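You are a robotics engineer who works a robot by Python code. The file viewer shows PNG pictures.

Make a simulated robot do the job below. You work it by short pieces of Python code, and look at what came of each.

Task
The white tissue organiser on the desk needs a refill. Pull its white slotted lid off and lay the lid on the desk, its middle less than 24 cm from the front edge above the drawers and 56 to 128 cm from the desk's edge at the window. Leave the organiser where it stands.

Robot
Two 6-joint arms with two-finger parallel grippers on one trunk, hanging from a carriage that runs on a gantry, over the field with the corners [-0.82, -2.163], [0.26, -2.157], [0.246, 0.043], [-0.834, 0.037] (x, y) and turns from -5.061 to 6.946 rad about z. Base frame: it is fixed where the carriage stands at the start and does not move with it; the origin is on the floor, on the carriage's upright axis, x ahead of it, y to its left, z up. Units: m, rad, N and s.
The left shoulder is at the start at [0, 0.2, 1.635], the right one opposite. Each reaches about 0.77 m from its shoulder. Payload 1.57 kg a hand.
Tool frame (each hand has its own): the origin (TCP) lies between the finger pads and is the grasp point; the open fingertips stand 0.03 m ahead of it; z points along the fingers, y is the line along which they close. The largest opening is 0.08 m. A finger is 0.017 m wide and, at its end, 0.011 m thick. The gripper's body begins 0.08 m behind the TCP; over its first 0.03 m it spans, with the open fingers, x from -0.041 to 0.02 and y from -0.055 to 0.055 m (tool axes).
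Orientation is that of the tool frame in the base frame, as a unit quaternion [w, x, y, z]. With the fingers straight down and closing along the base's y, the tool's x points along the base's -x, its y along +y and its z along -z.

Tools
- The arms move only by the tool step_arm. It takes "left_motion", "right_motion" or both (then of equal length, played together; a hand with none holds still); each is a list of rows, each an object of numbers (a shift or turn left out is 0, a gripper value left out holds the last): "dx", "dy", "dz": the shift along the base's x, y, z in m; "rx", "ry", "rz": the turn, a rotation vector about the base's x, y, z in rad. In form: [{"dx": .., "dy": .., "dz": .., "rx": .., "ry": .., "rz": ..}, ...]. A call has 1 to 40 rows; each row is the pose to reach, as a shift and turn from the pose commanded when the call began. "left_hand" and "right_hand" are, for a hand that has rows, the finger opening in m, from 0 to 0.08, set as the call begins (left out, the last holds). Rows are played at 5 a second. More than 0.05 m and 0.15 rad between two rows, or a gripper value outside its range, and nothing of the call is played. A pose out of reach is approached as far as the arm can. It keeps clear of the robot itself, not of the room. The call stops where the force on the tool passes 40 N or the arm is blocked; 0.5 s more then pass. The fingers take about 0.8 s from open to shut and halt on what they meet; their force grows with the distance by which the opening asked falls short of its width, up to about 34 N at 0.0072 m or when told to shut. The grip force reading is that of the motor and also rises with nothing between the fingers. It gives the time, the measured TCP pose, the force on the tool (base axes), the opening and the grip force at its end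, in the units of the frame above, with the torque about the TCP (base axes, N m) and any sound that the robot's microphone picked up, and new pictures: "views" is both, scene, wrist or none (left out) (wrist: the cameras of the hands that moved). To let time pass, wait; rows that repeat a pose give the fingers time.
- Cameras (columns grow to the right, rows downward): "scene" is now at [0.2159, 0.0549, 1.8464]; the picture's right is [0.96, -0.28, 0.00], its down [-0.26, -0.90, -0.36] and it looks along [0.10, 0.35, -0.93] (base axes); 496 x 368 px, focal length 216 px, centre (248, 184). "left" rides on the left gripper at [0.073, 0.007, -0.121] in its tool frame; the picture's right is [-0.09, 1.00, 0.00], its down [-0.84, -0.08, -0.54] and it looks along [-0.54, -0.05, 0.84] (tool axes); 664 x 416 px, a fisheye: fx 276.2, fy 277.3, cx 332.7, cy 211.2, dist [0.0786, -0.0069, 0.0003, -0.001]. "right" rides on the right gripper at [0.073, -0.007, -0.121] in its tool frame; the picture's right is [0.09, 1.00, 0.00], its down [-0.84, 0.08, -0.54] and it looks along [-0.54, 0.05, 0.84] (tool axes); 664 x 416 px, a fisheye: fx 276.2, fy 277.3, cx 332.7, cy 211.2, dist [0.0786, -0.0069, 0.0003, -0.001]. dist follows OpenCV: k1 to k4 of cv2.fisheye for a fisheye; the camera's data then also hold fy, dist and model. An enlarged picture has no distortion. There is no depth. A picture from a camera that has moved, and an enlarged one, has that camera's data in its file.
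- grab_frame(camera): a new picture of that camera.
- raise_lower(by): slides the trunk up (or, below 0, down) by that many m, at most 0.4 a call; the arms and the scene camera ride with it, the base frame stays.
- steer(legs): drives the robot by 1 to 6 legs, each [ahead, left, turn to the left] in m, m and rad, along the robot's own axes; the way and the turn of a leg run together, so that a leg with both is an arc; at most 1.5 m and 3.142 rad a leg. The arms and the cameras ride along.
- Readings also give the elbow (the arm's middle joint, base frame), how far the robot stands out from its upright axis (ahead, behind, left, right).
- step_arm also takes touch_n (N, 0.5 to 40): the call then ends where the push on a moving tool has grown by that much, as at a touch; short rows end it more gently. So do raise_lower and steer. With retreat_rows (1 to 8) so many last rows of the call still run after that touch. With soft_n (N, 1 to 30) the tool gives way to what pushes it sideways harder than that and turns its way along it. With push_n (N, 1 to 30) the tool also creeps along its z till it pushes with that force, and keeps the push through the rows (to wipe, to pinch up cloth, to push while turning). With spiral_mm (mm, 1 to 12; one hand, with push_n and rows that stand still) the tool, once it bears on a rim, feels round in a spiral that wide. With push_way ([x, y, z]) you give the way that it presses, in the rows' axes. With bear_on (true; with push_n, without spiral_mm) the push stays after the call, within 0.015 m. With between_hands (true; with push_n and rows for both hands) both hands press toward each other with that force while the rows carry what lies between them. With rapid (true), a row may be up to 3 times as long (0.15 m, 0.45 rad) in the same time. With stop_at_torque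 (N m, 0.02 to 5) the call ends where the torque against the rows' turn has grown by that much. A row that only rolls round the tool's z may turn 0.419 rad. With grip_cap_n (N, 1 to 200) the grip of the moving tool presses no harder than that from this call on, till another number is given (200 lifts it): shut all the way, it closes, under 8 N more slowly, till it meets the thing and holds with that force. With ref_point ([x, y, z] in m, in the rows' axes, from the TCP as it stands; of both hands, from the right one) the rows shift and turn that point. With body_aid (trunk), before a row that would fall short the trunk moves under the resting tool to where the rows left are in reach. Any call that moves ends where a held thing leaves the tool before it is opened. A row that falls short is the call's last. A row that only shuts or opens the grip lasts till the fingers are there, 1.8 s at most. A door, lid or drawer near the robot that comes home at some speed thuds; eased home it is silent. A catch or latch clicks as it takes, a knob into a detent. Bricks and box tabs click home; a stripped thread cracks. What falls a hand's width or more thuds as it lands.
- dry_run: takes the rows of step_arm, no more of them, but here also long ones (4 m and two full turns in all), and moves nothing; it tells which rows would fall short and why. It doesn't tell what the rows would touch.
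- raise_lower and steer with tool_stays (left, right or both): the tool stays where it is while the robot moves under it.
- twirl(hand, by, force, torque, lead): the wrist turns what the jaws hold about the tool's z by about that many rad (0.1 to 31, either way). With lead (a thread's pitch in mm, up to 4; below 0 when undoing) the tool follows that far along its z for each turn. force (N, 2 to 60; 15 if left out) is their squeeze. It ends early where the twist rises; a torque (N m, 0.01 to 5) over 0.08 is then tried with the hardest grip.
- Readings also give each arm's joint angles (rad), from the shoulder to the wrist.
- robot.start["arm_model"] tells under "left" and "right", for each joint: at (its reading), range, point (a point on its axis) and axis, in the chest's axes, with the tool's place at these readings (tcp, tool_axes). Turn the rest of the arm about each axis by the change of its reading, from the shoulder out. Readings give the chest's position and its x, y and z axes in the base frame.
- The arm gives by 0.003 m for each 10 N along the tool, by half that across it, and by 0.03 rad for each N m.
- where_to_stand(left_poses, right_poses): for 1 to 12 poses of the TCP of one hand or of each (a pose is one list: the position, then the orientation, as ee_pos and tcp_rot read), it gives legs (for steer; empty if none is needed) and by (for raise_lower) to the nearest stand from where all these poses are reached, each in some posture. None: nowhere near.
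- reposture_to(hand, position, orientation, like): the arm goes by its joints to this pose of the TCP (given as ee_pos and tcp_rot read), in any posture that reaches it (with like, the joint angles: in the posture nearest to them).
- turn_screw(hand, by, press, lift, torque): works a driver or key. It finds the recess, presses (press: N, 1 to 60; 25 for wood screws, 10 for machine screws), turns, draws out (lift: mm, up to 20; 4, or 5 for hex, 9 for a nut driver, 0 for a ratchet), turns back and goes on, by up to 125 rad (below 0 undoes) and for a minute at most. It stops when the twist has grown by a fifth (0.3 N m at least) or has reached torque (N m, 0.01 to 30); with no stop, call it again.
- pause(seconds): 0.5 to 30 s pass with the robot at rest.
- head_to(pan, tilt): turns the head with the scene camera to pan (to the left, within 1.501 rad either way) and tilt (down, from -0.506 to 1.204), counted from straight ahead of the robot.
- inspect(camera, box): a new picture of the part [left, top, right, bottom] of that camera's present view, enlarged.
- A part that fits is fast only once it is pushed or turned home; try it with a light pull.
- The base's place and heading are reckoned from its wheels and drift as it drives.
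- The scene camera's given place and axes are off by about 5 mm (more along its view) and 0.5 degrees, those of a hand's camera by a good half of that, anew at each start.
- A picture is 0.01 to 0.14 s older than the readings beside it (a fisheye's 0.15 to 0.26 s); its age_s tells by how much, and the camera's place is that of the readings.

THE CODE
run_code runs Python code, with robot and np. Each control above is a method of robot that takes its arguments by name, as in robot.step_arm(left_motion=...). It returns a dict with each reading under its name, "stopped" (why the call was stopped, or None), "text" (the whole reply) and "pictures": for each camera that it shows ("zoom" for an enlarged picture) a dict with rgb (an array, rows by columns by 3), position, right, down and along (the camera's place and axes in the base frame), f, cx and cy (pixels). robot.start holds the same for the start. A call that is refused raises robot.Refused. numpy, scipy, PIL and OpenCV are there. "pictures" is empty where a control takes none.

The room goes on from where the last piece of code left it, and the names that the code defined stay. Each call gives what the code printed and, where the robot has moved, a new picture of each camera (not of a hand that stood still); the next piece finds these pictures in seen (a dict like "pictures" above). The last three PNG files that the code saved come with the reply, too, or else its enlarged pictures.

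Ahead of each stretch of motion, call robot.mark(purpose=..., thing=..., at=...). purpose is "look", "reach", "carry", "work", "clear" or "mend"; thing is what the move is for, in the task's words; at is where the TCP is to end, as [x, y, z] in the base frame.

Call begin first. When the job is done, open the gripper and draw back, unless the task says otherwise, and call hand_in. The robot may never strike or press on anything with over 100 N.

Request:
begin()

```text
The code runs in /workdir/runs/start0.
t: 0.0
left_ee_pos: [0.229, 0.1994, 1.0097]
left_tcp_rot: [0.247, 0.0, 0.969, 0.001]
left_ft_force: [-0.1, 0.0, -0.7]
left_moment: [-0.01, 0.02, -0.01]
left_gripper_width: 0.0801
left_gripper_force: 0.1
left_joint angles: [0.0, -0.361, 0.0, 1.482, 0.0, -0.621, 0.0]
left_elbow: [-0.0773, 0.1988, 1.3377]
right_ee_pos: [0.2721, 0.044, 1.0104]
right_tcp_rot: [0.0, 0.0, 1.0, 0.0]
right_ft_force: [-0.2, 0.6, 0.1]
right_moment: [-0.02, 0.01, 0.01]
right_gripper_width: 0.0802
right_gripper_force: 0.0
right_joint angles: [-0.731, 0.569, 0.0, 0.393, 0.0, -0.96, 0.731]
right_elbow: [0.1424, -0.0732, 1.3962]
trunk travel left (down, up): [-0.634, 0.002]
robot x, y, heading: [-0.0032, 0.0004, 0.004]
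stands out: [0.322, 0.135, 0.263, 0.289]
chest position: [-0.0008, 0.0013, 1.6338]
chest axes: [[1.0, 0.0, 0.0], [0.0, 1.0, 0.0], [0.0, 0.0, 1.0]]
head pan, tilt: [1.29, 1.201]
at 0 s; pictures: scene, right, left
```

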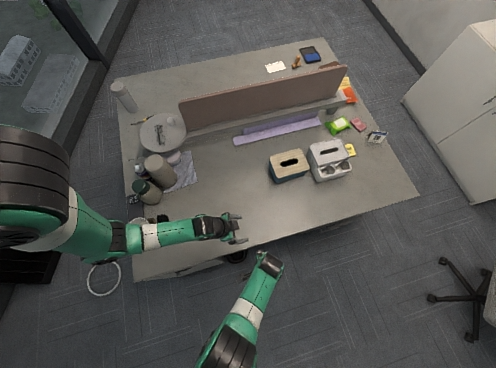

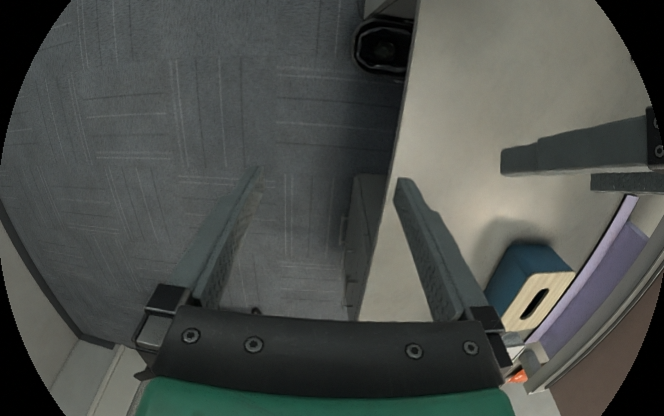

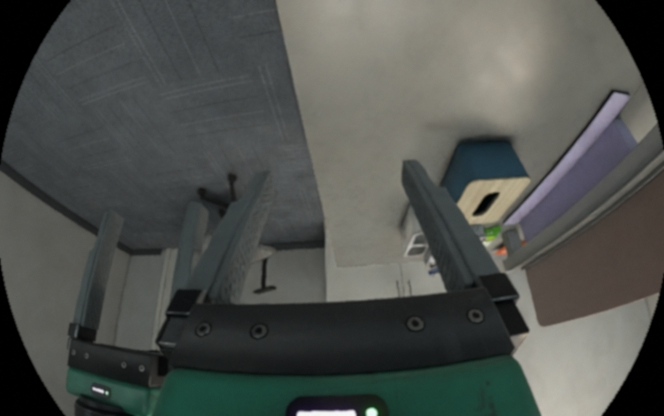

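```python
import json
print({k:v for k,v in robot.start.items() if k not in('pictures','text')})
from PIL import Image
for k,p in robot.start['pictures'].items():
    print(k,{a:b for a,b in p.items() if a!='rgb'})
r1=robot.inspect(camera='scene',box=[290,125,372,195])
z1=r1['pictures']['zoom']; print({a:b for a,b in z1.items() if a!='rgb'}, z1['rgb'].shape)
r2=robot.inspect(camera='scene',box=[100,20,430,290])
z2=r2['pictures']['zoom']; print({a:b for a,b in z2.items() if a!='rgb'}, z2['rgb'].shape)
```

```text
{'stopped': None, 't': 0.0, 'left_ee_pos': [0.229, 0.1994, 1.0097], 'left_tcp_rot': [0.247, 0.0, 0.969, 0.001], 'left_ft_force': [-0.1, 0.0, -0.7], 'left_moment': [-0.01, 0.02, -0.01], 'left_gripper_width': 0.0801, 'left_gripper_force': 0.1, 'left_joint angles': [0.0, -0.361, 0.0, 1.482, 0.0, -0.621, 0.0], 'left_elbow': [-0.0773, 0.1988, 1.3377], 'right_ee_pos': [0.2721, 0.044, 1.0104], 'right_tcp_rot': [0.0, 0.0, 1.0, 0.0], 'right_ft_force': [-0.2, 0.6, 0.1], 'right_moment': [-0.02, 0.01, 0.01], 'right_gripper_width': 0.0802, 'right_gripper_force': 0.0, 'right_joint angles': [-0.731, 0.569, 0.0, 0.393, 0.0, -0.96, 0.731], 'right_elbow': [0.1424, -0.0732, 1.3962], 'trunk travel left (down, up)': [-0.634, 0.002], 'robot x, y, heading': [-0.0032, 0.0004, 0.004], 'stands out': [0.322, 0.135, 0.263, 0.289], 'chest position': [-0.0008, 0.0013, 1.6338], 'chest axes': [[1.0, 0.0, 0.0], [0.0, 1.0, 0.0], [0.0, 0.0, 1.0]], 'head pan, tilt': [1.29, 1.201], 'arm_model': {'left': {'at': [0.0, -0.36128, 0.0, 1.48196, 0.0, -0.62081, -0.00017], 'range': [[-1.8675, 1.8675], [-1.15192, 2.16421], [0.0, 0.0], [0.03491, 2.56563], [-2.86234, 2.86234], [-0.95993, 2.00713], [-3.00197, 3.00197]], 'point': [[0.0, 0.1996, 0.0952], [0.0, 0.1996, 0.0], [-0.0321, 0.1996, -0.085], [-0.0758, 0.1996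, -0.2951], [-0.0226, 0.1996, -0.358], [0.1213, 0.1996, -0.4275], [0.1549, 0.1996, -0.4889]], 'axis': [[0.0, 0.0, 1.0], [0.0001, -1.0, 0.0], [0.0, 0.0, 0.0], [0.0001, -1.0, 0.0], [-0.9004, 0.0, 0.4351], [0.0001, -1.0, 0.0], [-0.4794, 0.0, 0.8776]], 'slides': [False, False, False, False, False, False, False], 'tcp': [0.2292, 0.1996, -0.625], 'tool_axes': [[-0.8776, 0.0001, -0.4794], [0.0001, 1.0, 0.0], [0.4794, 0.0, -0.8776]]}, 'right': {'at': [-0.73059, 0.5681, 0.0, 0.39183, 0.0, -0.95993, 0.73059], 'range': [[-1.8675, 1.8675], [-1.15192, 2.16421], [0.0, 0.0], [0.03491, 2.56563], [-2.86234, 2.86234], [-0.95993, 2.00713], [-3.00197, 3.00197]], 'point': [[0.0, -0.1996, 0.0952], [0.0, -0.1996, 0.0], [0.0364, -0.1669, -0.0766], [0.1424, -0.072, -0.2373], [0.174, -0.0437, -0.3078], [0.2715, 0.0437, -0.3995], [0.2715, 0.0437, -0.4695]], 'axis': [[0.0, 0.0, -1.0], [0.6673, -0.7448, 0.0], [0.0, 0.0, 0.0], [0.6673, -0.7448, 0.0], [0.6102, 0.5467, -0.5735], [0.6673, -0.7448, 0.0], [0.0001, 0.0, -1.0]], 'slides': [False, False, False, False, False, False, False], 'tcp': [0.2716, 0.0437, -0.6245], 'tool_axes': [[-1.0, 0.0, -0.0001], [0.0, 1.0, 0.0], [0.0001, 0.0, -1.0]]}}}
scene {'position': array([0.2159, 0.0549, 1.8464]), 'right': array([ 0.9606, -0.2779,  0.    ]), 'down': array([-0.259 , -0.8953, -0.3624]), 'along': array([ 0.1007,  0.3481, -0.932 ]), 'f': 216.4, 'cx': 248.0, 'cy': 184.0, 'age_s': 0.024}
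right {'position': array([0.1984, 0.0357, 1.1329]), 'right': array([-9.190e-02,  9.958e-01, -9.000e-04]), 'down': array([0.8371, 0.0777, 0.5417]), 'along': array([ 0.5394,  0.049 , -0.8406]), 'f': 276.2, 'cx': 332.7, 'cy': 211.2, 'fy': 277.3, 'dist': array([ 0.0786, -0.0069,  0.0003, -0.001 ]), 'model': 'fisheye', 'age_s': 0.215}
left {'position': array([0.1074, 0.2069, 1.0802]), 'right': array([0.078 , 0.9959, 0.0446]), 'down': array([ 0.474 , -0.0764,  0.8772]), 'along': array([ 0.8771, -0.0473, -0.478 ]), 'f': 276.2, 'cx': 332.7, 'cy': 211.2, 'fy': 277.3, 'dist': array([ 0.0786, -0.0069,  0.0003, -0.001 ]), 'model': 'fisheye', 'age_s': 0.168}
{'position': array([0.2159, 0.0549, 1.8464]), 'right': array([ 0.9606, -0.2779,  0.    ]), 'down': array([-0.259 , -0.8953, -0.3624]), 'along': array([ 0.1007,  0.3481, -0.932 ]), 'f': 1137.7, 'cx': -188.3, 'cy': 310.2, 'age_s': 0.024} (368, 496, 3)
{'position': array([0.2159, 0.0549, 1.8464]), 'right': array([ 0.9606, -0.2779,  0.    ]), 'down': array([-0.259 , -0.8953, -0.3624]), 'along': array([ 0.1007,  0.3481, -0.932 ]), 'f': 295.0, 'cx': 224.8, 'cy': 223.5, 'age_s': 0.024} (368, 496, 3)
at 0 s; pictures: 002_zoom.png, 003_zoom.png
```

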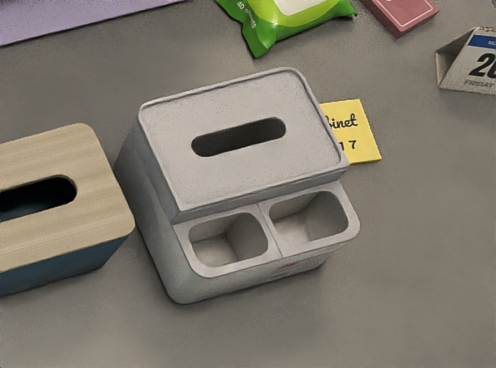

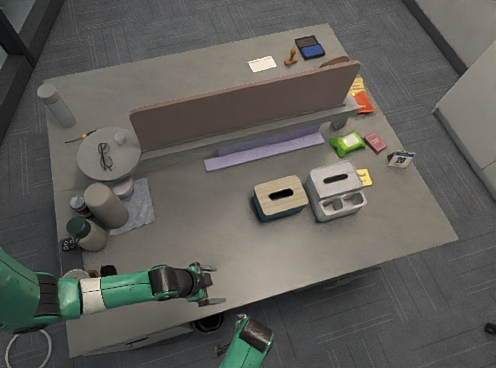

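```python
import cv2
from scipy.spatial.transform import Rotation as Rot
def ray(p,u,v):
    if p.get('model')=='fisheye':
        K=np.array([[p['f'],0,p['cx']],[0,p['fy'],p['cy']],[0,0,1]])
        xd=(u-p['cx'])/p['f']; yd=(v-p['cy'])/p['fy']; td=np.hypot(xd,yd); k=p['dist']; t=td
        for i in range(30):
            t-= (t*(1+k[0]*t**2+k[1]*t**4+k[2]*t**6+k[3]*t**8)-td)/(1+3*k[0]*t**2+5*k[1]*t**4+7*k[2]*t**6+9*k[3]*t**8)
        s=np.sin(t)/td if td>0 else 0
        d=np.array(p['right'])*xd*s+np.array(p['down'])*yd*s+np.array(p['along'])*np.cos(t)
    else:
        d=np.array(p['right'])*(u-p['cx'])/p['f']+np.array(p['down'])*(v-p['cy'])/p['f']+np.array(p['along'])
    return np.array(p['position']),d/np.linalg.norm(d)
def onz(p,u,v,z):
    o,d=ray(p,u,v); return o+d*(z-o[2])/d[2]
def proj(p,X):
    d=np.array(X)-np.array(p['position']); x,y,z=d@p['right'],d@p['down'],d@p['along']
    if p.get('model')=='fisheye':
        r=np.hypot(x,y); t=np.arctan2(r,z); k=p['dist']; td=t*(1+k[0]*t**2+k[1]*t**4+k[2]*t**6+k[3]*t**8)
        return np.array([p['cx']+p['f']*td*x/r,p['cy']+p['fy']*td*y/r])
    return np.array([p['cx']+p['f']*x/z,p['cy']+p['f']*y/z])
def tri(obs):
    A=np.zeros((3,3));b=np.zeros(3);rs=[]
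    for p,u,v in obs:
        o,d=ray(p,u,v);M=np.eye(3)-np.outer(d,d);A+=M;b+=M@o;rs.append((o,M))
    X=np.linalg.solve(A,b); return X,[float(np.linalg.norm(M@(X-o))) for o,M in rs]
def zoom(cam,box): return robot.inspect(camera=cam,box=box)['pictures']['zoom']
def save(p,name,s=2):
    im=Image.fromarray(p['rgb'] if isinstance(p,dict) else p); im.resize((im.width*s,im.height*s),Image.LANCZOS).save(name)
np.set_printoptions(precision=4,suppress=True)
zl=zoom('left',[390,125,550,275]); zr=zoom('right',[470,225,600,365]); zs=zoom('scene',[260,130,360,200])
save(zl,'a.png');save(zr,'b.png');save(zs,'c.png')
for z in (zl,zr,zs): print(z['rgb'].shape,{a:b for a,b in z.items() if a!='rgb'})
```

```text
(664, 664, 3) {'position': array([0.1074, 0.2069, 1.0802]), 'right': array([0.078 , 0.9959, 0.0446]), 'down': array([ 0.474 , -0.0764,  0.8772]), 'along': array([ 0.8771, -0.0473, -0.478 ]), 'f': 872.2, 'cx': -183.3, 'cy': 377.2, 'age_s': 0.168}
(664, 664, 3) {'position': array([0.1984, 0.0357, 1.1329]), 'right': array([-0.0919,  0.9958, -0.0009]), 'down': array([0.8371, 0.0777, 0.5417]), 'along': array([ 0.5394,  0.049 , -0.8406]), 'f': 708.8, 'cx': -376.6, 'cy': 14.9, 'age_s': 0.215}
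(368, 496, 3) {'position': array([0.2159, 0.0549, 1.8464]), 'right': array([ 0.9606, -0.2779,  0.    ]), 'down': array([-0.259 , -0.8953, -0.3624]), 'along': array([ 0.1007,  0.3481, -0.932 ]), 'f': 1073.4, 'cx': -59.5, 'cy': 278.2, 'age_s': 0.024}
at 0 s; pictures: a.png, b.png, c.png
```

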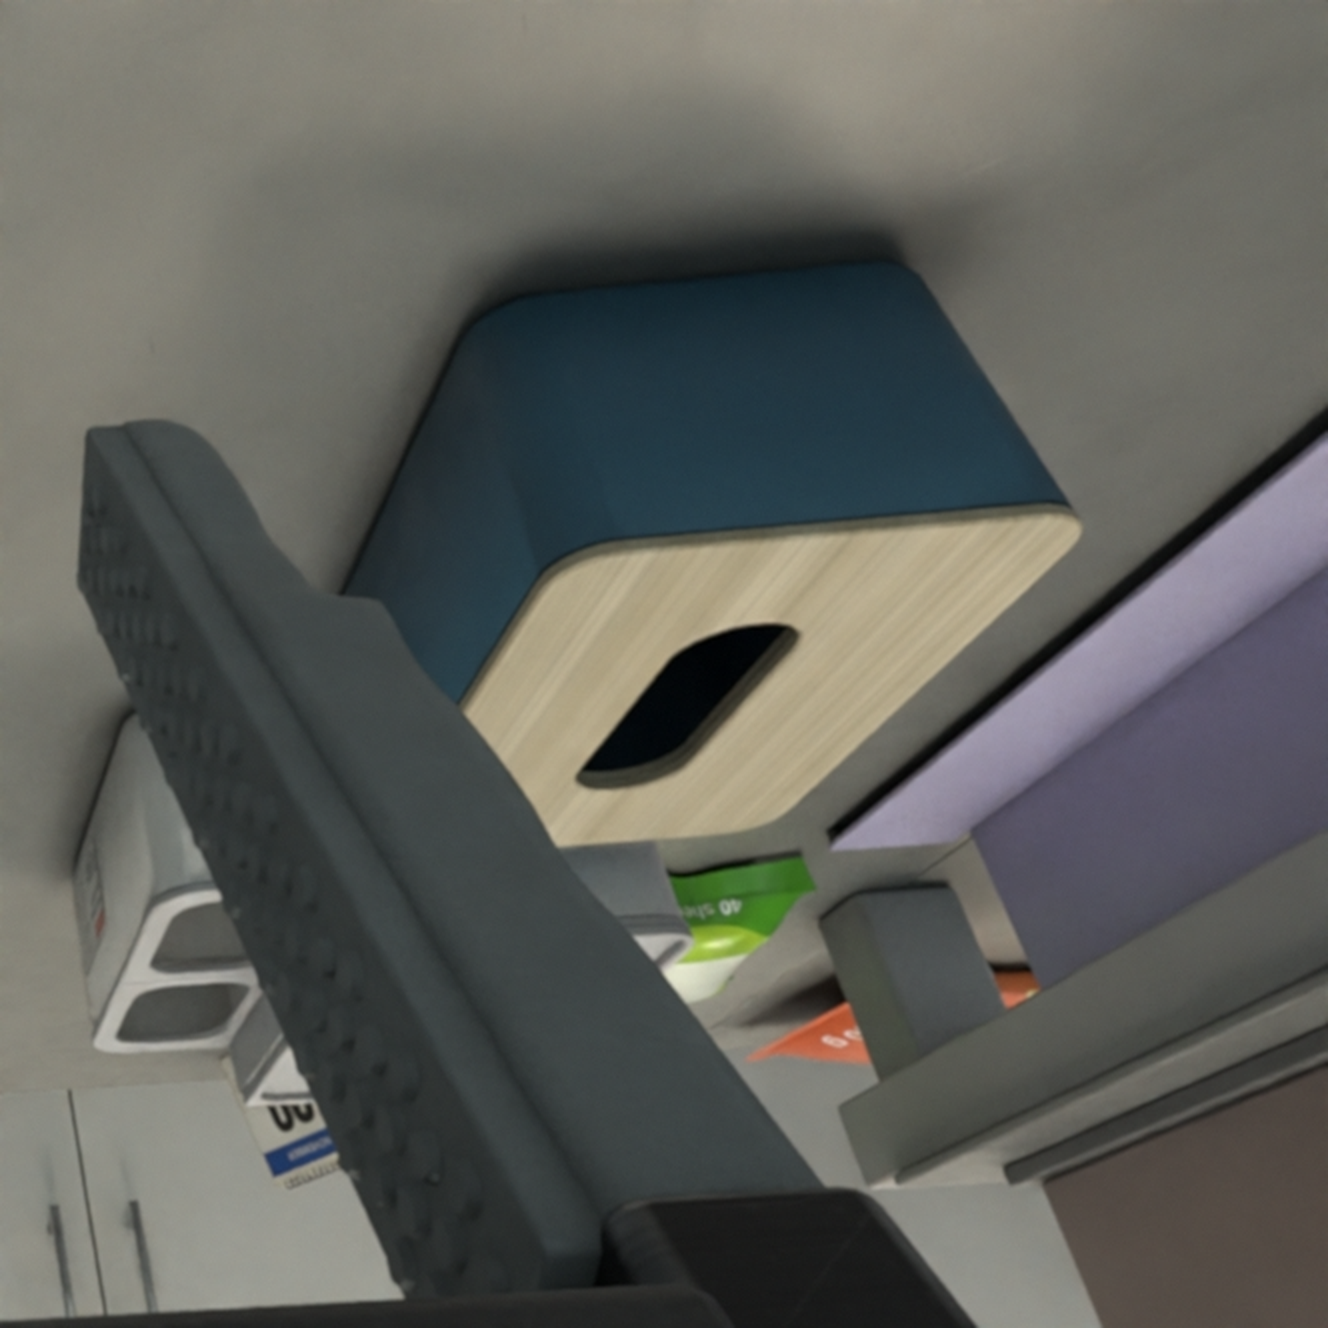

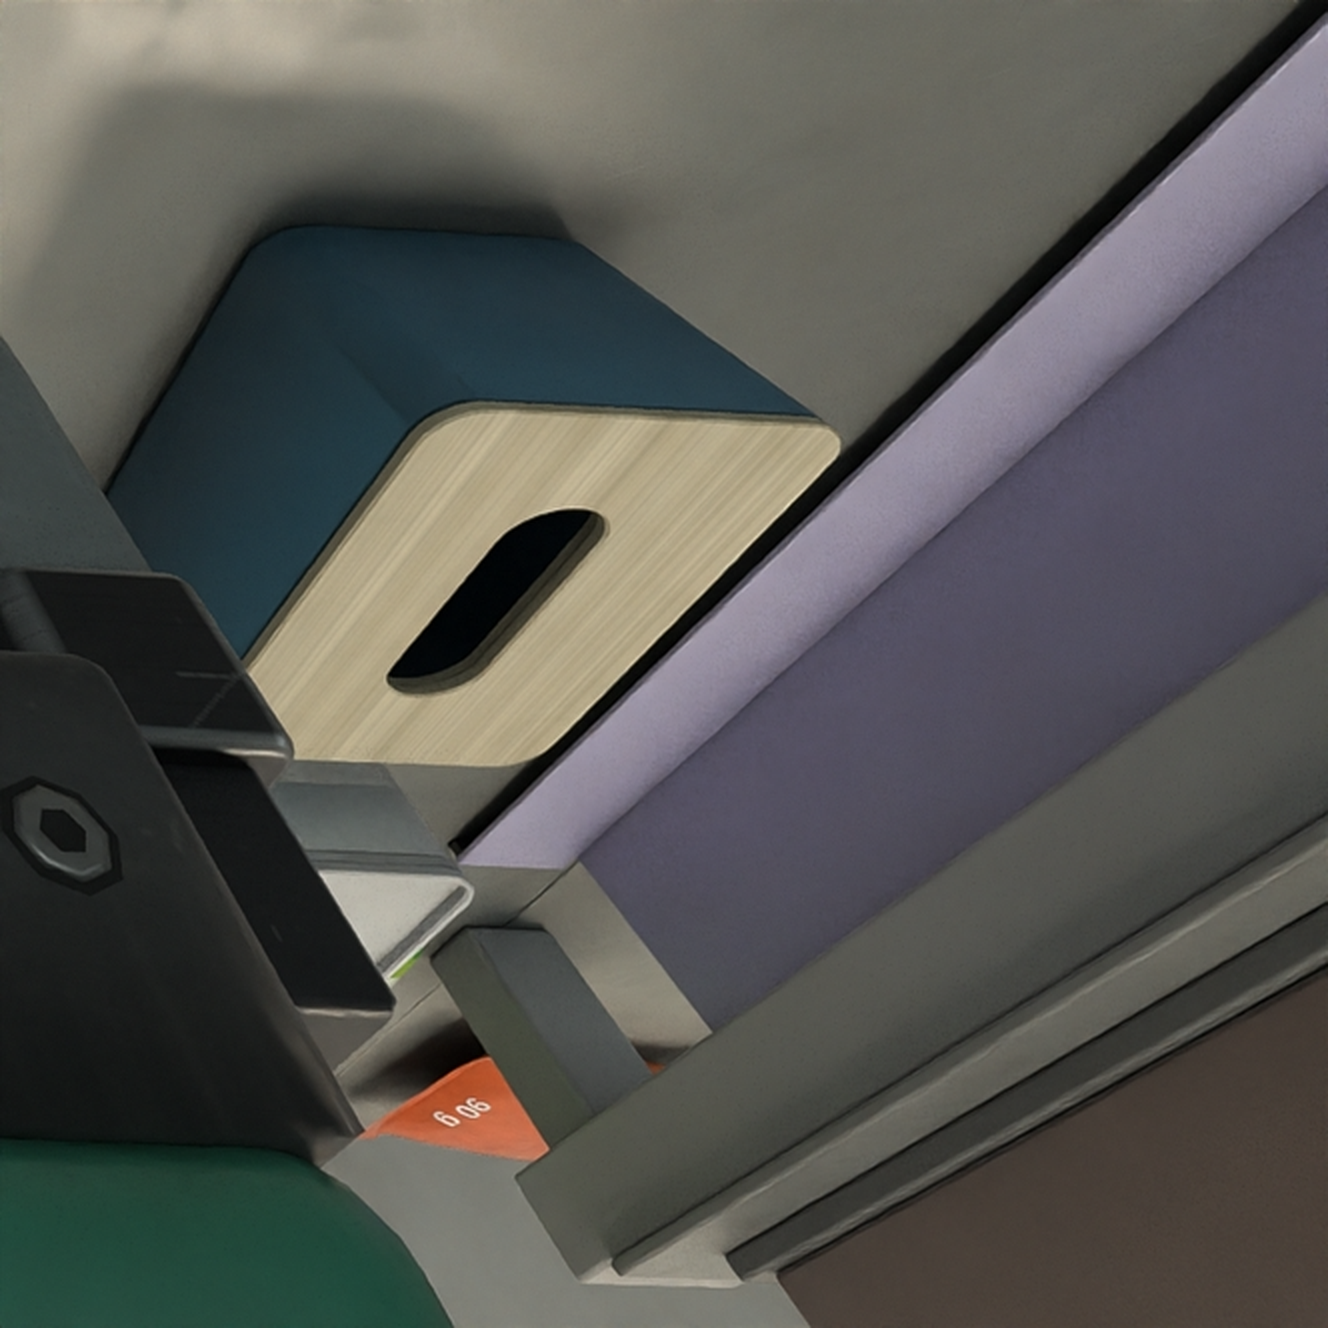

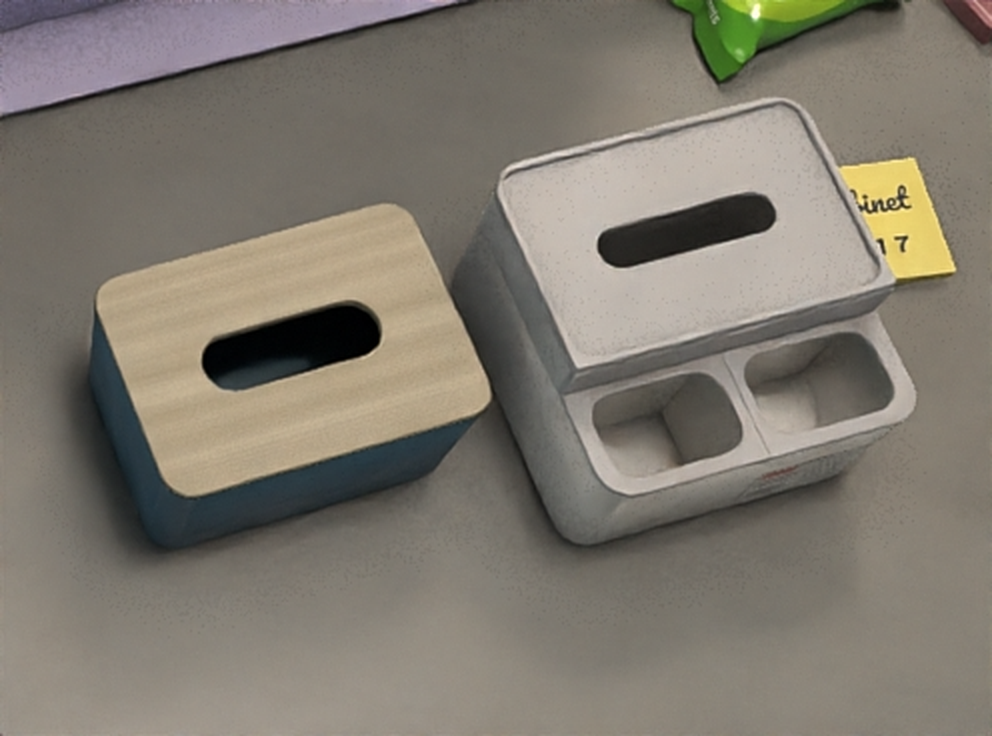

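```python
def T(*o): return tri([(p,u/2,v/2) for p,u,v in o])
print('slot L',T((zs,201,364),(zl,750,626),(zr,565,511)))
print('slot R',T((zs,381,322),(zl,620,787),(zr,425,696)))
print('lid BL',T((zs,503,171),(zl,688,937),(zr,468,884)))
print('lid FR',T((zs,893,283),(zl,248,1104)))
print('pocket FR',T((zs,912,412),(zl,99,1049)))
print('blue bottom FL',T((zs,158,545),(zl,480,315),(zr,268,236)))
za=zoom('scene',[222,105,332,160]); zb=zoom('left',[560,60,650,160]); zc=zoom('right',[600,170,660,240])
save(za,'a.png');save(zb,'b.png',1);save(zc,'c.png',1)
```

```text
slot L (array([0.5193, 0.4823, 0.8427]), [0.006909247815103784, 0.0002743159433628113, 0.006664275744113803])
slot R (array([0.6136, 0.4836, 0.8445]), [0.0016833229057736732, 0.0030939019844591575, 0.00406421429703309])
lid BL (array([0.702 , 0.5395, 0.8616]), [0.0032812439484077517, 0.001148698786436889, 0.004353328274809682])
lid FR (array([0.8675, 0.4245, 0.8621]), [0.0016053499601094863, 0.0016053499601094427])
pocket FR (array([0.8619, 0.3635, 0.8346]), [0.002074319595819366, 0.0020743195958191785])
blue bottom FL (array([0.4855, 0.4223, 0.7583]), [0.006209275433493004, 0.0009005012640946698, 0.006910312421884532])
at 0 s; pictures: a.png, b.png, c.png
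```

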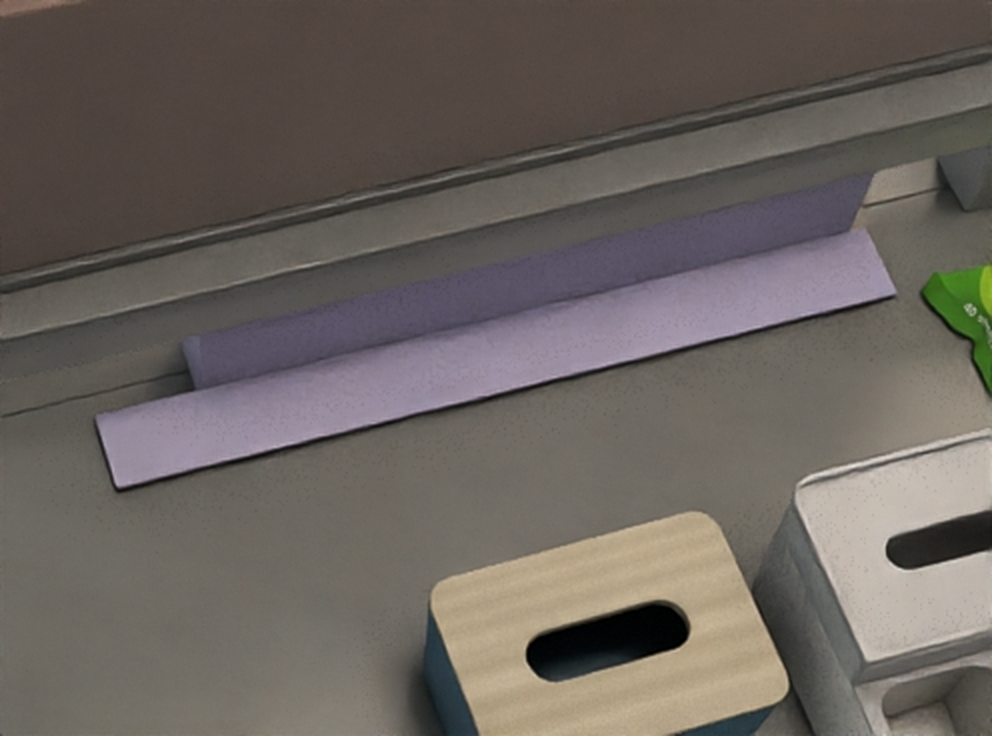

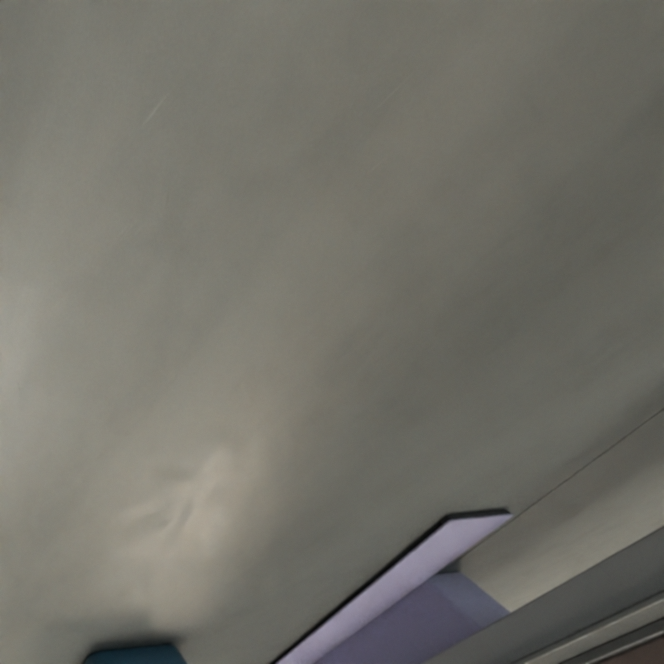

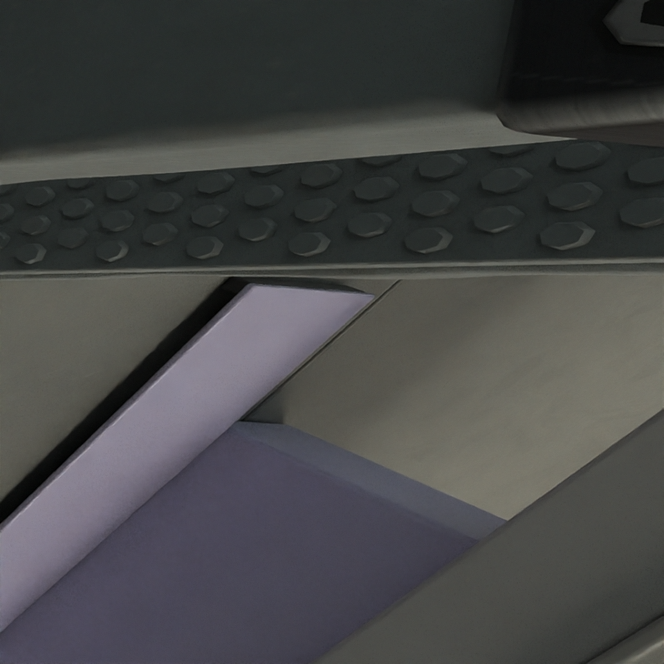

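```python
print('lav FL',tri([(za,118/2,487/2),(zb,450,519),(zc,252,286)]))
print('lav FR',T((za,895,293),(zl,832,850),(zr,458,862)))
S=robot.start['pictures']['scene']
for z in (0.74,0.75,0.76):
    print(z,[onz(z2,u,v,z) for u,v in [(69,357),(458,239),(329,24),(43,80)]])
print('lid',[onz(zs,u/2,v/2,0.862) for u,v in [(577,370),(893,283),(795,93),(493,170)]])
print('slot',[onz(zs,u/2,v/2,0.858) for u,v in [(598,250),(777,209),(680,207),(692,251)]])
za=zoom('scene',[300,135,360,187]); zb=zoom('scene',[110,225,260,300]);zc=zoom('left',[398,215,438,268])
save(za,'a.png',3);save(zb,'b.png',2);save(zc,'c.png',1)
```

```text
lav FL (array([0.3334, 0.7093, 0.7574]), [0.005886060541092363, 0.0018283270694199525, 0.004480291156458473])
lav FR (array([0.8663, 0.7062, 0.7636]), [0.003192908851631898, 0.0022637618715664414, 0.00526325768138973])
0.74 [array([-0.3129,  0.1455,  0.74  ]), array([1.2006, 0.1496, 0.74  ]), array([1.2067, 1.4327, 0.74  ]), array([-0.3189,  1.4529,  0.74  ])]
0.75 [array([-0.3081,  0.1446,  0.75  ]), array([1.1917, 0.1487, 0.75  ]), array([1.1978, 1.4202, 0.75  ]), array([-0.3141,  1.4402,  0.75  ])]
0.76 [array([-0.3033,  0.1438,  0.76  ]), array([1.1828, 0.1479, 0.76  ]), array([1.1888, 1.4078, 0.76  ]), array([-0.3093,  1.4276,  0.76  ])]
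lid [array([0.691 , 0.4219, 0.862 ]), array([0.8677, 0.4229, 0.862 ]), array([0.868 , 0.5427, 0.862 ]), array([0.6942, 0.5433, 0.862 ])]
slot [array([0.7307, 0.485 , 0.858 ]), array([0.831 , 0.4816, 0.858 ]), array([0.7824, 0.4969, 0.858 ]), array([0.7777, 0.4708, 0.858 ])]
at 0 s; pictures: a.png, b.png, c.png
```

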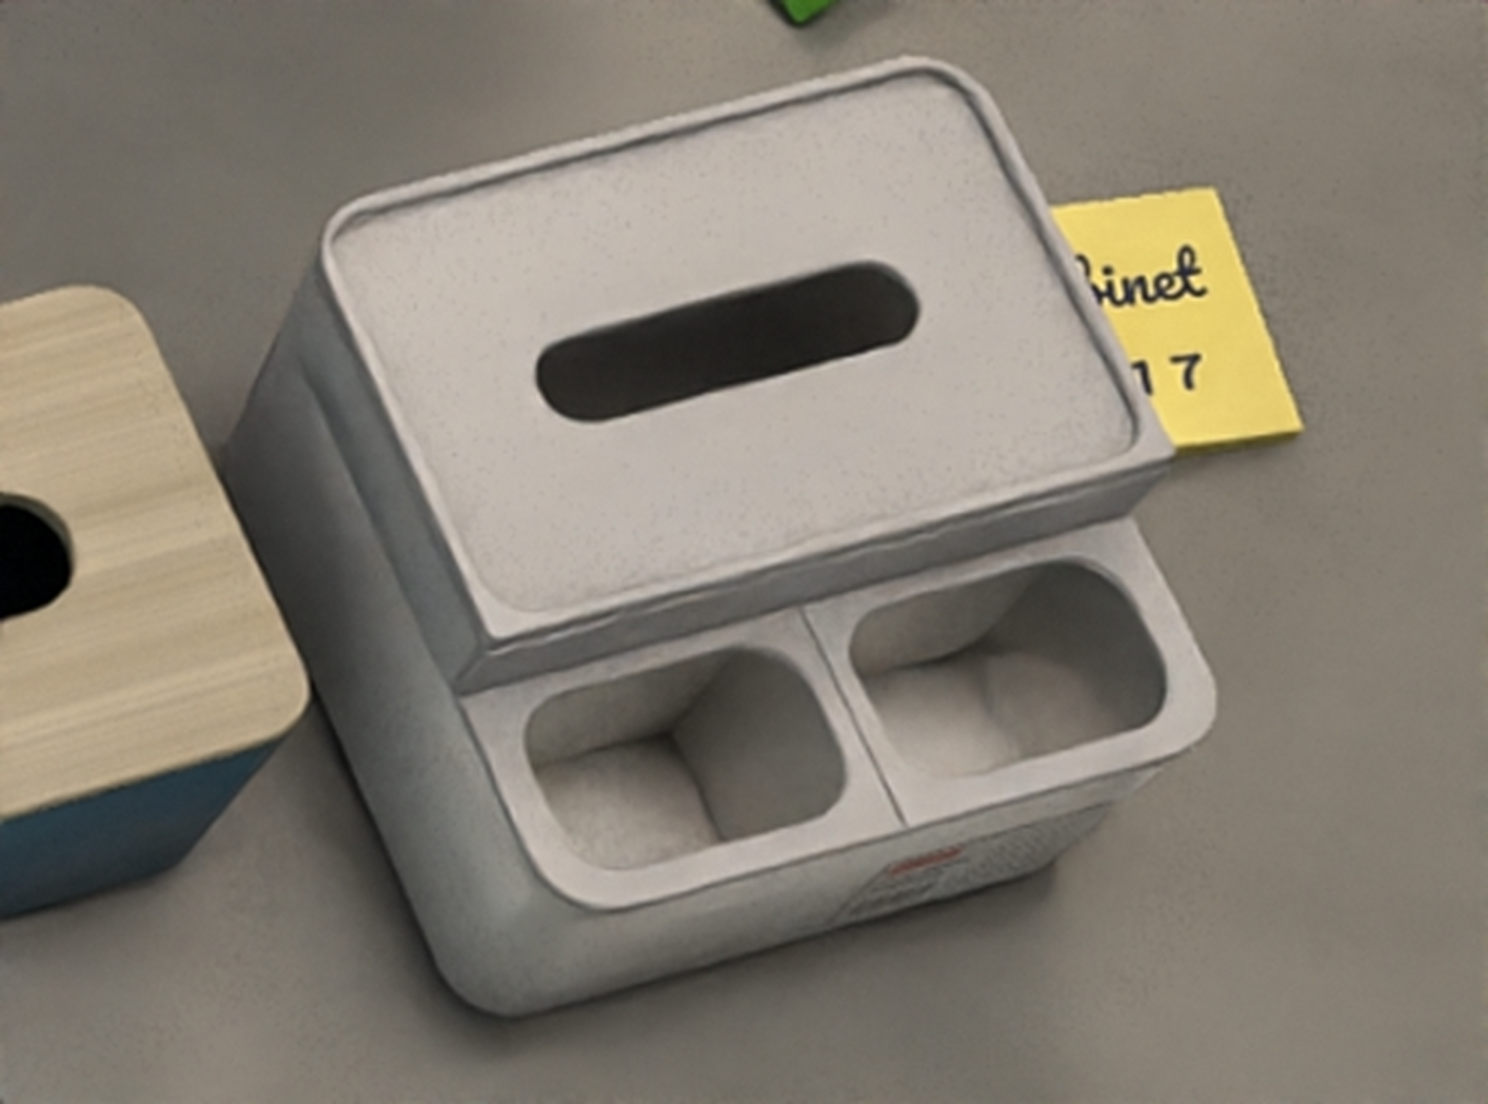

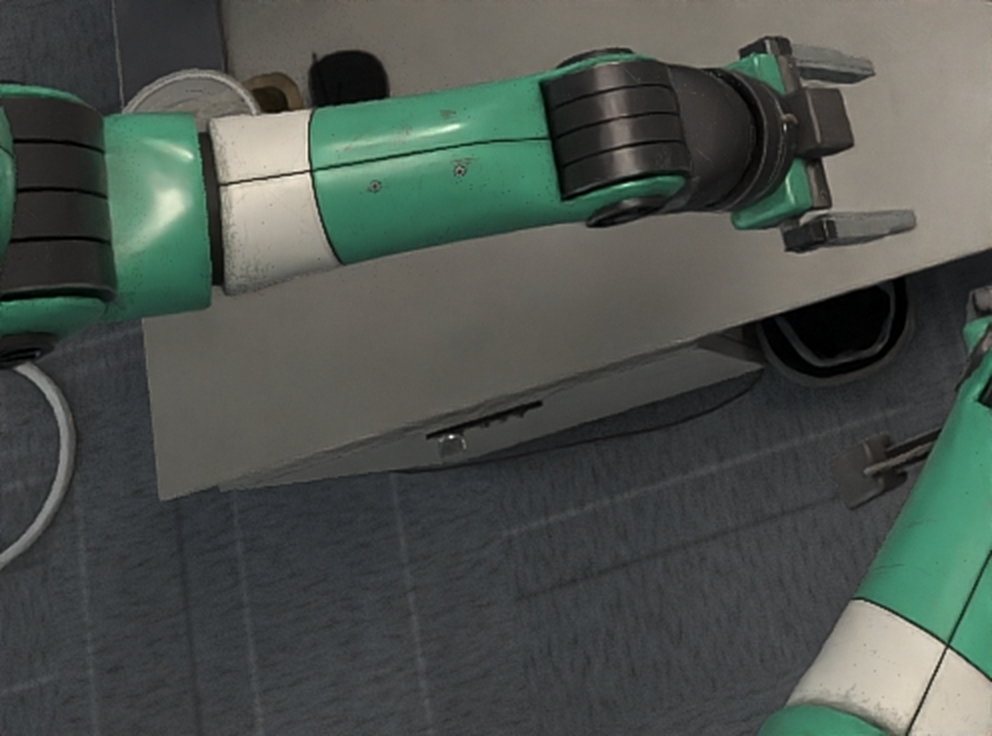

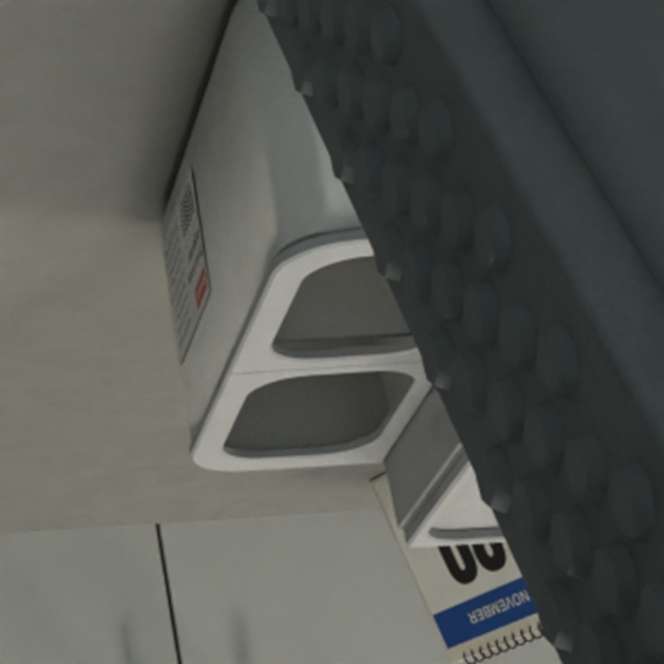

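```python
R0=robot.start['pictures']['right'];L0=robot.start['pictures']['left']
u,v=proj(R0,[0.70,0.52,0.855]);print(u,v)
za=zoom('right',[u-15,v-15,u+15,v+15])
u,v=proj(L0,[0.70,0.53,0.855]);print(u,v)
zb=zoom('left',[u-12,v-12,u+12,v+12])
u,v=proj(L0,[0.86,0.425,0.855]);print(u,v)
zc=zoom('left',[u-12,v-12,u+12,v+12])
save(za,'a.png',1);save(zb,'b.png',1);save(zc,'c.png',1)
for z in (za,zb,zc): print(z['f'],z['cx'],z['cy'])
```

```text
519.6200513360333 343.20487805681506
481.7013529451801 235.71583755793807
425.9894684207716 261.4095758799921
2477.0 -1730.4 -1120.7
2477.0 -1120.1 92.3
2477.0 -540.2 -136.3
at 0 s; pictures: a.png, b.png, c.png
```

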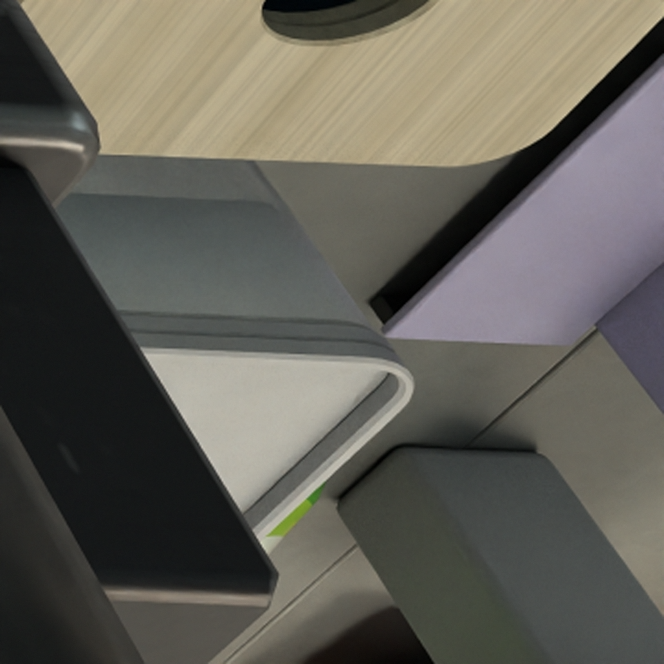

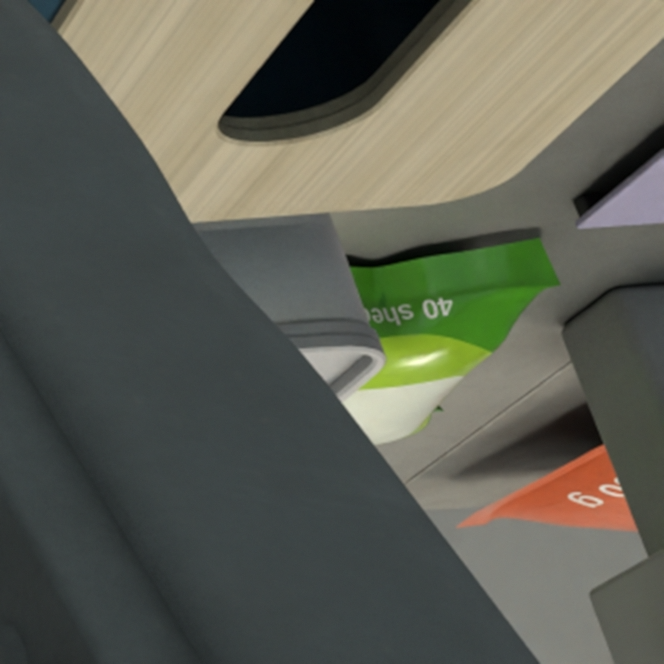

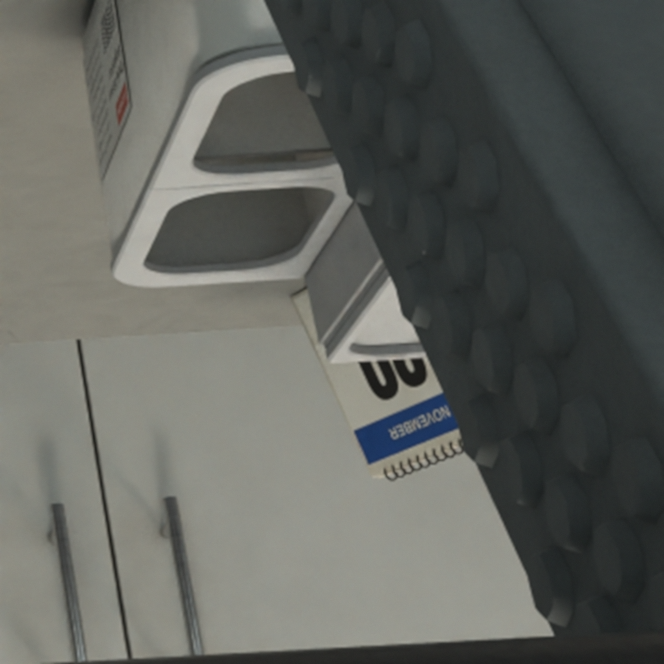

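```python
from scipy.optimize import least_squares
AM=robot.start['arm_model']
def fk(side,q,full=False):
    m=AM[side];R=np.eye(3);t=np.zeros(3);pts=[]
    for i in range(7):
        a=np.array(m['axis'][i]);p=np.array(m['point'][i]);pts.append(R@p+t)
        if np.linalg.norm(a)<.5: continue
        Ri=Rot.from_rotvec(a/np.linalg.norm(a)*(q[i]-m['at'][i])).as_matrix()
        t=R@(p-Ri@p)+t;R=R@Ri
    P=R@np.array(m['tcp'])+t;A=R@np.array(m['tool_axes']).T
    return (P,A,pts) if full else (P,A)
IDX=[0,1,3,4,5,6]
def ik(side,P,A,st,q0=None):
    x,y,h,z=st;Rb=Rot.from_euler('z',h).as_matrix()
    Pc=Rb.T@(np.array(P)-[x,y,z]);Ac=Rb.T@A
    rg=np.array(AM[side]['range'])[IDX]
    if q0 is None:
        sh=np.array(AM[side]['point'][1]);yaw=np.arctan2(Pc[1]-sh[1],Pc[0])*(1 if side=='left' else -1)
        q0=np.array([yaw,0.8,0,0.6,0,-0.5,0])
    def f(v):
        q=np.zeros(7);q[IDX]=v;p,a=fk(side,q)
        return np.r_[p-Pc,0.2*Rot.from_matrix(a@Ac.T).as_rotvec()]
    s=least_squares(f,np.clip(np.array(q0)[IDX],rg[:,0]+1e-3,rg[:,1]-1e-3),bounds=(rg[:,0],rg[:,1]),max_nfev=40)
    q=np.zeros(7);q[IDX]=s.x
    return q,np.linalg.norm(s.fun)
DOWN=np.diag([-1.,1,-1])
def lidori(phi,th,yaw=0): # phi: tips toward +x ; th: tips toward +y
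    return Rot.from_euler('z',yaw,degrees=True).as_matrix()@Rot.from_euler('x',th,degrees=True).as_matrix()@Rot.from_euler('y',-phi,degrees=True).as_matrix()@DOWN
def radial(az,el):
    return Rot.from_euler('z',az,degrees=True).as_matrix()@Rot.from_euler('y',-(90-el),degrees=True).as_matrix()@DOWN
import time;t0=time.time()
for e in (0.035,0.2,0.3,0.4,0.6):
    _,_,pts=fk('left',[0,0,0,e,0,0,0],True);print(e,np.linalg.norm(pts[5]-pts[1]))
for h in (-0.2,0,0.2):
  for z in (1.16,1.24,1.32):
    st=(0.24,0.035,h,z);out=[]
    for th,yy in ((9,0.52),(-9,0.447)):
      for phi in (10,20,30):
        A=lidori(phi,th);P=np.array([0.78,yy,0.853])-0.03*A[:,2]
        q,e=ik('left',P,A,st);out.append(round(e*1000))
    o2=[]
    for tip in ([0.78,0.385,0.84],[0.72,0.365,0.84]):
      for el in (20,30):
        A=radial(46,el);P=np.array(tip)-0.03*A[:,2]
        q,e=ik('right',P,A,st);o2.append(round(e*1000))
    print(h,z,out,o2)
print(time.time()-t0)
```

```text
0.035 0.5390035955171398
0.2 0.5419452622402756
0.3 0.5419618601870521
0.4 0.5406447114669081
0.6 0.5340264399205372
-0.2 1.16 [73, 65, 68, 108, 97, 93] [61, 64, 9, 11]
-0.2 1.24 [30, 26, 44, 64, 52, 52] [95, 94, 46, 43]
-0.2 1.32 [17, 3, 12, 27, 2, 20] [136, 133, 90, 84]
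0 1.16 [55, 38, 39, 87, 70, 63] [37, 40, 0, 0]
0 1.24 [26, 1, 22, 51, 28, 24] [73, 71, 26, 22]
0 1.32 [40, 18, 1, 42, 18, 0] [115, 111, 71, 64]
0.2 1.16 [50, 19, 9, 75, 48, 30] [10, 12, 0, 0]
0.2 1.24 [48, 23, 3, 55, 26, 2] [48, 44, 3, 0]
0.2 1.32 [67, 46, 29, 66, 44, 25] [91, 86, 50, 41]
1.791125774383545
at 0 s; pictures: none, as the robot has not moved
```

```python
def endori(phi,th): # closing along x; phi: tips toward +y ; th: tips toward -x
    return Rot.from_euler('z',90,degrees=True).as_matrix()@lidori(phi,th)
t0=time.time()
for h in (-0.2,0,0.1,0.2,0.3):
  for z in (1.14,1.20,1.24,1.28,1.32):
    st=(0.24,0.035,h,z);out=[];o3=[];o4=[]
    for phi in (0,10,20,30):
        A=endori(phi,7);P=np.array([0.712,0.484,0.853])-0.03*A[:,2]
        q,e=ik('left',P,A,st,[0.5,1,0,0.5,0,-0.8,-1]);out.append(round(e*1000))
    for phi in (0,10,20):
        A=endori(phi,7);P=np.array([0.712,0.484,0.853])-0.03*A[:,2]
        o3.append(min(round(1000*ik('left',P,A,st,[0.5,1,0,0.5,s*2.7,1.4,s2])[1]) for s in(1,-1) for s2 in (2,)))
    for phi in (10,20,25):
        A=lidori(phi,9);P=np.array([0.757,0.52,0.853])-0.03*A[:,2]
        o4.append(round(1000*ik('left',P,A,st)[1]))
    o2=[]
    for tip in ([0.78,0.385,0.84],[0.72,0.365,0.84],[0.697,0.40,0.84]):
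        A=radial(48,30);P=np.array(tip)-0.03*A[:,2]
        q,e=ik('right',P,A,st);o2.append(round(e*1000))
    print(h,z,'end',out,'endflip',o3,'back',o4,'R',o2)
print(time.time()-t0)
```

```text
-0.2 1.14 end [164, 157, 152, 149] endflip [212, 209, 197] back [97, 92, 92] R [58, 4, 13]
-0.2 1.2 end [131, 123, 118, 115] endflip [203, 210, 208] back [65, 62, 65] R [78, 26, 35]
-0.2 1.24 end [107, 99, 94, 91] endflip [195, 202, 212] back [42, 43, 49] R [95, 44, 52]
-0.2 1.28 end [84, 75, 69, 67] endflip [187, 193, 201] back [18, 28, 38] R [113, 63, 72]
-0.2 1.32 end [62, 51, 44, 42] endflip [178, 182, 188] back [4, 16, 27] R [133, 85, 93]
0 1.14 end [146, 138, 131, 127] endflip [218, 220, 210] back [75, 64, 63] R [33, 0, 0]
0 1.2 end [115, 106, 100, 96] endflip [208, 213, 220] back [45, 34, 38] R [54, 4, 15]
0 1.24 end [95, 85, 78, 74] endflip [200, 205, 211] back [25, 16, 26] R [71, 22, 32]
0 1.28 end [76, 64, 57, 53] endflip [192, 195, 200] back [17, 6, 16] R [90, 42, 52]
0 1.32 end [62, 49, 40, 37] endflip [183, 185, 187] back [26, 4, 1] R [111, 64, 74]
0.1 1.14 end [138, 128, 121, 116] endflip [220, 224, 216] back [65, 49, 47] R [20, 0, 0]
0.1 1.2 end [109, 99, 91, 87] endflip [210, 214, 219] back [38, 19, 22] R [41, 0, 3]
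0.1 1.24 end [90, 79, 71, 67] endflip [202, 205, 210] back [26, 3, 13] R [58, 10, 21]
0.1 1.28 end [75, 63, 54, 50] endflip [194, 196, 199] back [29, 5, 3] R [78, 31, 42]
0.1 1.32 end [66, 53, 45, 41] endflip [186, 186, 186] back [38, 17, 7] R [99, 53, 64]
0.2 1.14 end [130, 120, 112, 106] endflip [222, 224, 223] back [58, 35, 30] R [5, 0, 0]
0.2 1.2 end [104, 93, 84, 79] endflip [212, 214, 218] back [38, 7, 8] R [27, 0, 0]
0.2 1.24 end [88, 76, 67, 62] endflip [204, 206, 209] back [35, 9, 0] R [44, 0, 9]
0.2 1.28 end [77, 64, 55, 50] endflip [197, 197, 198] back [41, 18, 8] R [64, 18, 30]
0.2 1.32 end [73, 61, 53, 49] endflip [189, 187, 186] back [52, 31, 21] R [85, 41, 52]
0.3 1.14 end [124, 113, 104, 97] endflip [224, 224, 228] back [55, 26, 15] R [0, 0, 0]
0.3 1.2 end [101, 89, 80, 73] endflip [214, 214, 217] back [44, 17, 5] R [12, 0, 0]
0.3 1.24 end [89, 77, 67, 61] endflip [206, 206, 208] back [47, 23, 12] R [30, 0, 0]
0.3 1.28 end [82, 70, 61, 56] endflip [199, 197, 197] back [55, 33, 23] R [50, 5, 18]
0.3 1.32 end [83, 71, 64, 61] endflip [192, 189, 186] back [66, 45, 36] R [72, 29, 40]
7.0435264110565186
at 0 s; pictures: none, as the robot has not moved
```

```python
def marg(side,tip,A,st):
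    P=np.array(tip)-0.03*A[:,2];W=P-0.225*A[:,2]
    x,y,h,z=st;s=1 if side=='left' else -1
    sh=np.array([x-s*0.1996*np.sin(h),y+s*0.1996*np.cos(h),z]);d=W-sh;D=np.linalg.norm(d)
    a,b=0.3047,0.2374
    if D>=a+b: return (a+b-D,-9)
    el=np.arcsin(d[2]/D)+np.arccos((b*b+D*D-a*a)/(2*b*D));az=np.arctan2(d[1],d[0])
    f=np.array([np.cos(el)*np.cos(az),np.cos(el)*np.sin(az),np.sin(el)])
    return (a+b-D,0.96-np.arccos(f@A[:,2]))
for tipR in ([0.703,0.372,0.842],[0.775,0.37,0.842]):
 for phi in (30,35,40,45):
  best=[]
  for h in np.arange(-0.1,0.7,0.02):
    for z in np.arange(1.05,1.4,0.01):
      st=(0.243,0.04,h,z);A=lidori(phi,-8)
      ms=[marg('left',[0.775,0.447,0.853],A,st),marg('left',[0.775,0.447,0.888],A,st),marg('right',tipR,radial(50,30),st)]
      sc=min(min(m[0]/0.02,m[1]/0.12) for m in ms)
      best.append((sc,h,z,ms))
  b=max(best,key=lambda t:t[0]);print(tipR,phi,np.round(b[:3],2),np.round(b[3],3).tolist(),[np.round(marg('left',[xx,0.22,0.755],A,(0.243,0.04,b[1],b[2])),3).tolist() for xx in (0.72,0.78)])
```

```text
[0.703, 0.372, 0.842] 30 [-1.52  0.2   1.26] [[0.002, 0.011], [0.014, -0.182], [0.003, 0.875]] [[0.059, 0.002], [0.009, 0.259]]
[0.703, 0.372, 0.842] 35 [-0.76  0.24  1.27] [[0.003, 0.098], [0.016, -0.092], [0.003, 0.895]] [[0.054, 0.16], [0.006, 0.427]]
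[0.703, 0.372, 0.842] 40 [0.07 0.28 1.28] [[0.001, 0.227], [0.016, 0.018], [0.002, 0.905]] [[0.046, 0.333], [0.0, 0.68]]
[0.703, 0.372, 0.842] 45 [0.33 0.34 1.26] [[0.007, 0.198], [0.021, 0.04], [0.022, 0.697]] [[0.053, 0.382], [0.007, 0.622]]
[0.775, 0.37, 0.842] 30 [-2.01  0.3   1.2 ] [[0.001, -0.071], [0.009, -0.241], [0.007, 0.694]] [[0.075, -0.197], [0.021, 0.033]]
[0.775, 0.37, 0.842] 35 [-1.18  0.34  1.22] [[0.002, 0.036], [0.011, -0.141], [0.004, 0.772]] [[0.068, -0.012], [0.017, 0.221]]
[0.775, 0.37, 0.842] 40 [-0.42  0.38  1.23] [[0.003, 0.125], [0.013, -0.051], [0.006, 0.773]] [[0.063, 0.148], [0.013, 0.382]]
[0.775, 0.37, 0.842] 45 [0.2  0.4  1.24] [[0.004, 0.198], [0.017, 0.033], [0.004, 0.821]] [[0.058, 0.314], [0.01, 0.549]]
at 0 s; pictures: none, as the robot has not moved
```

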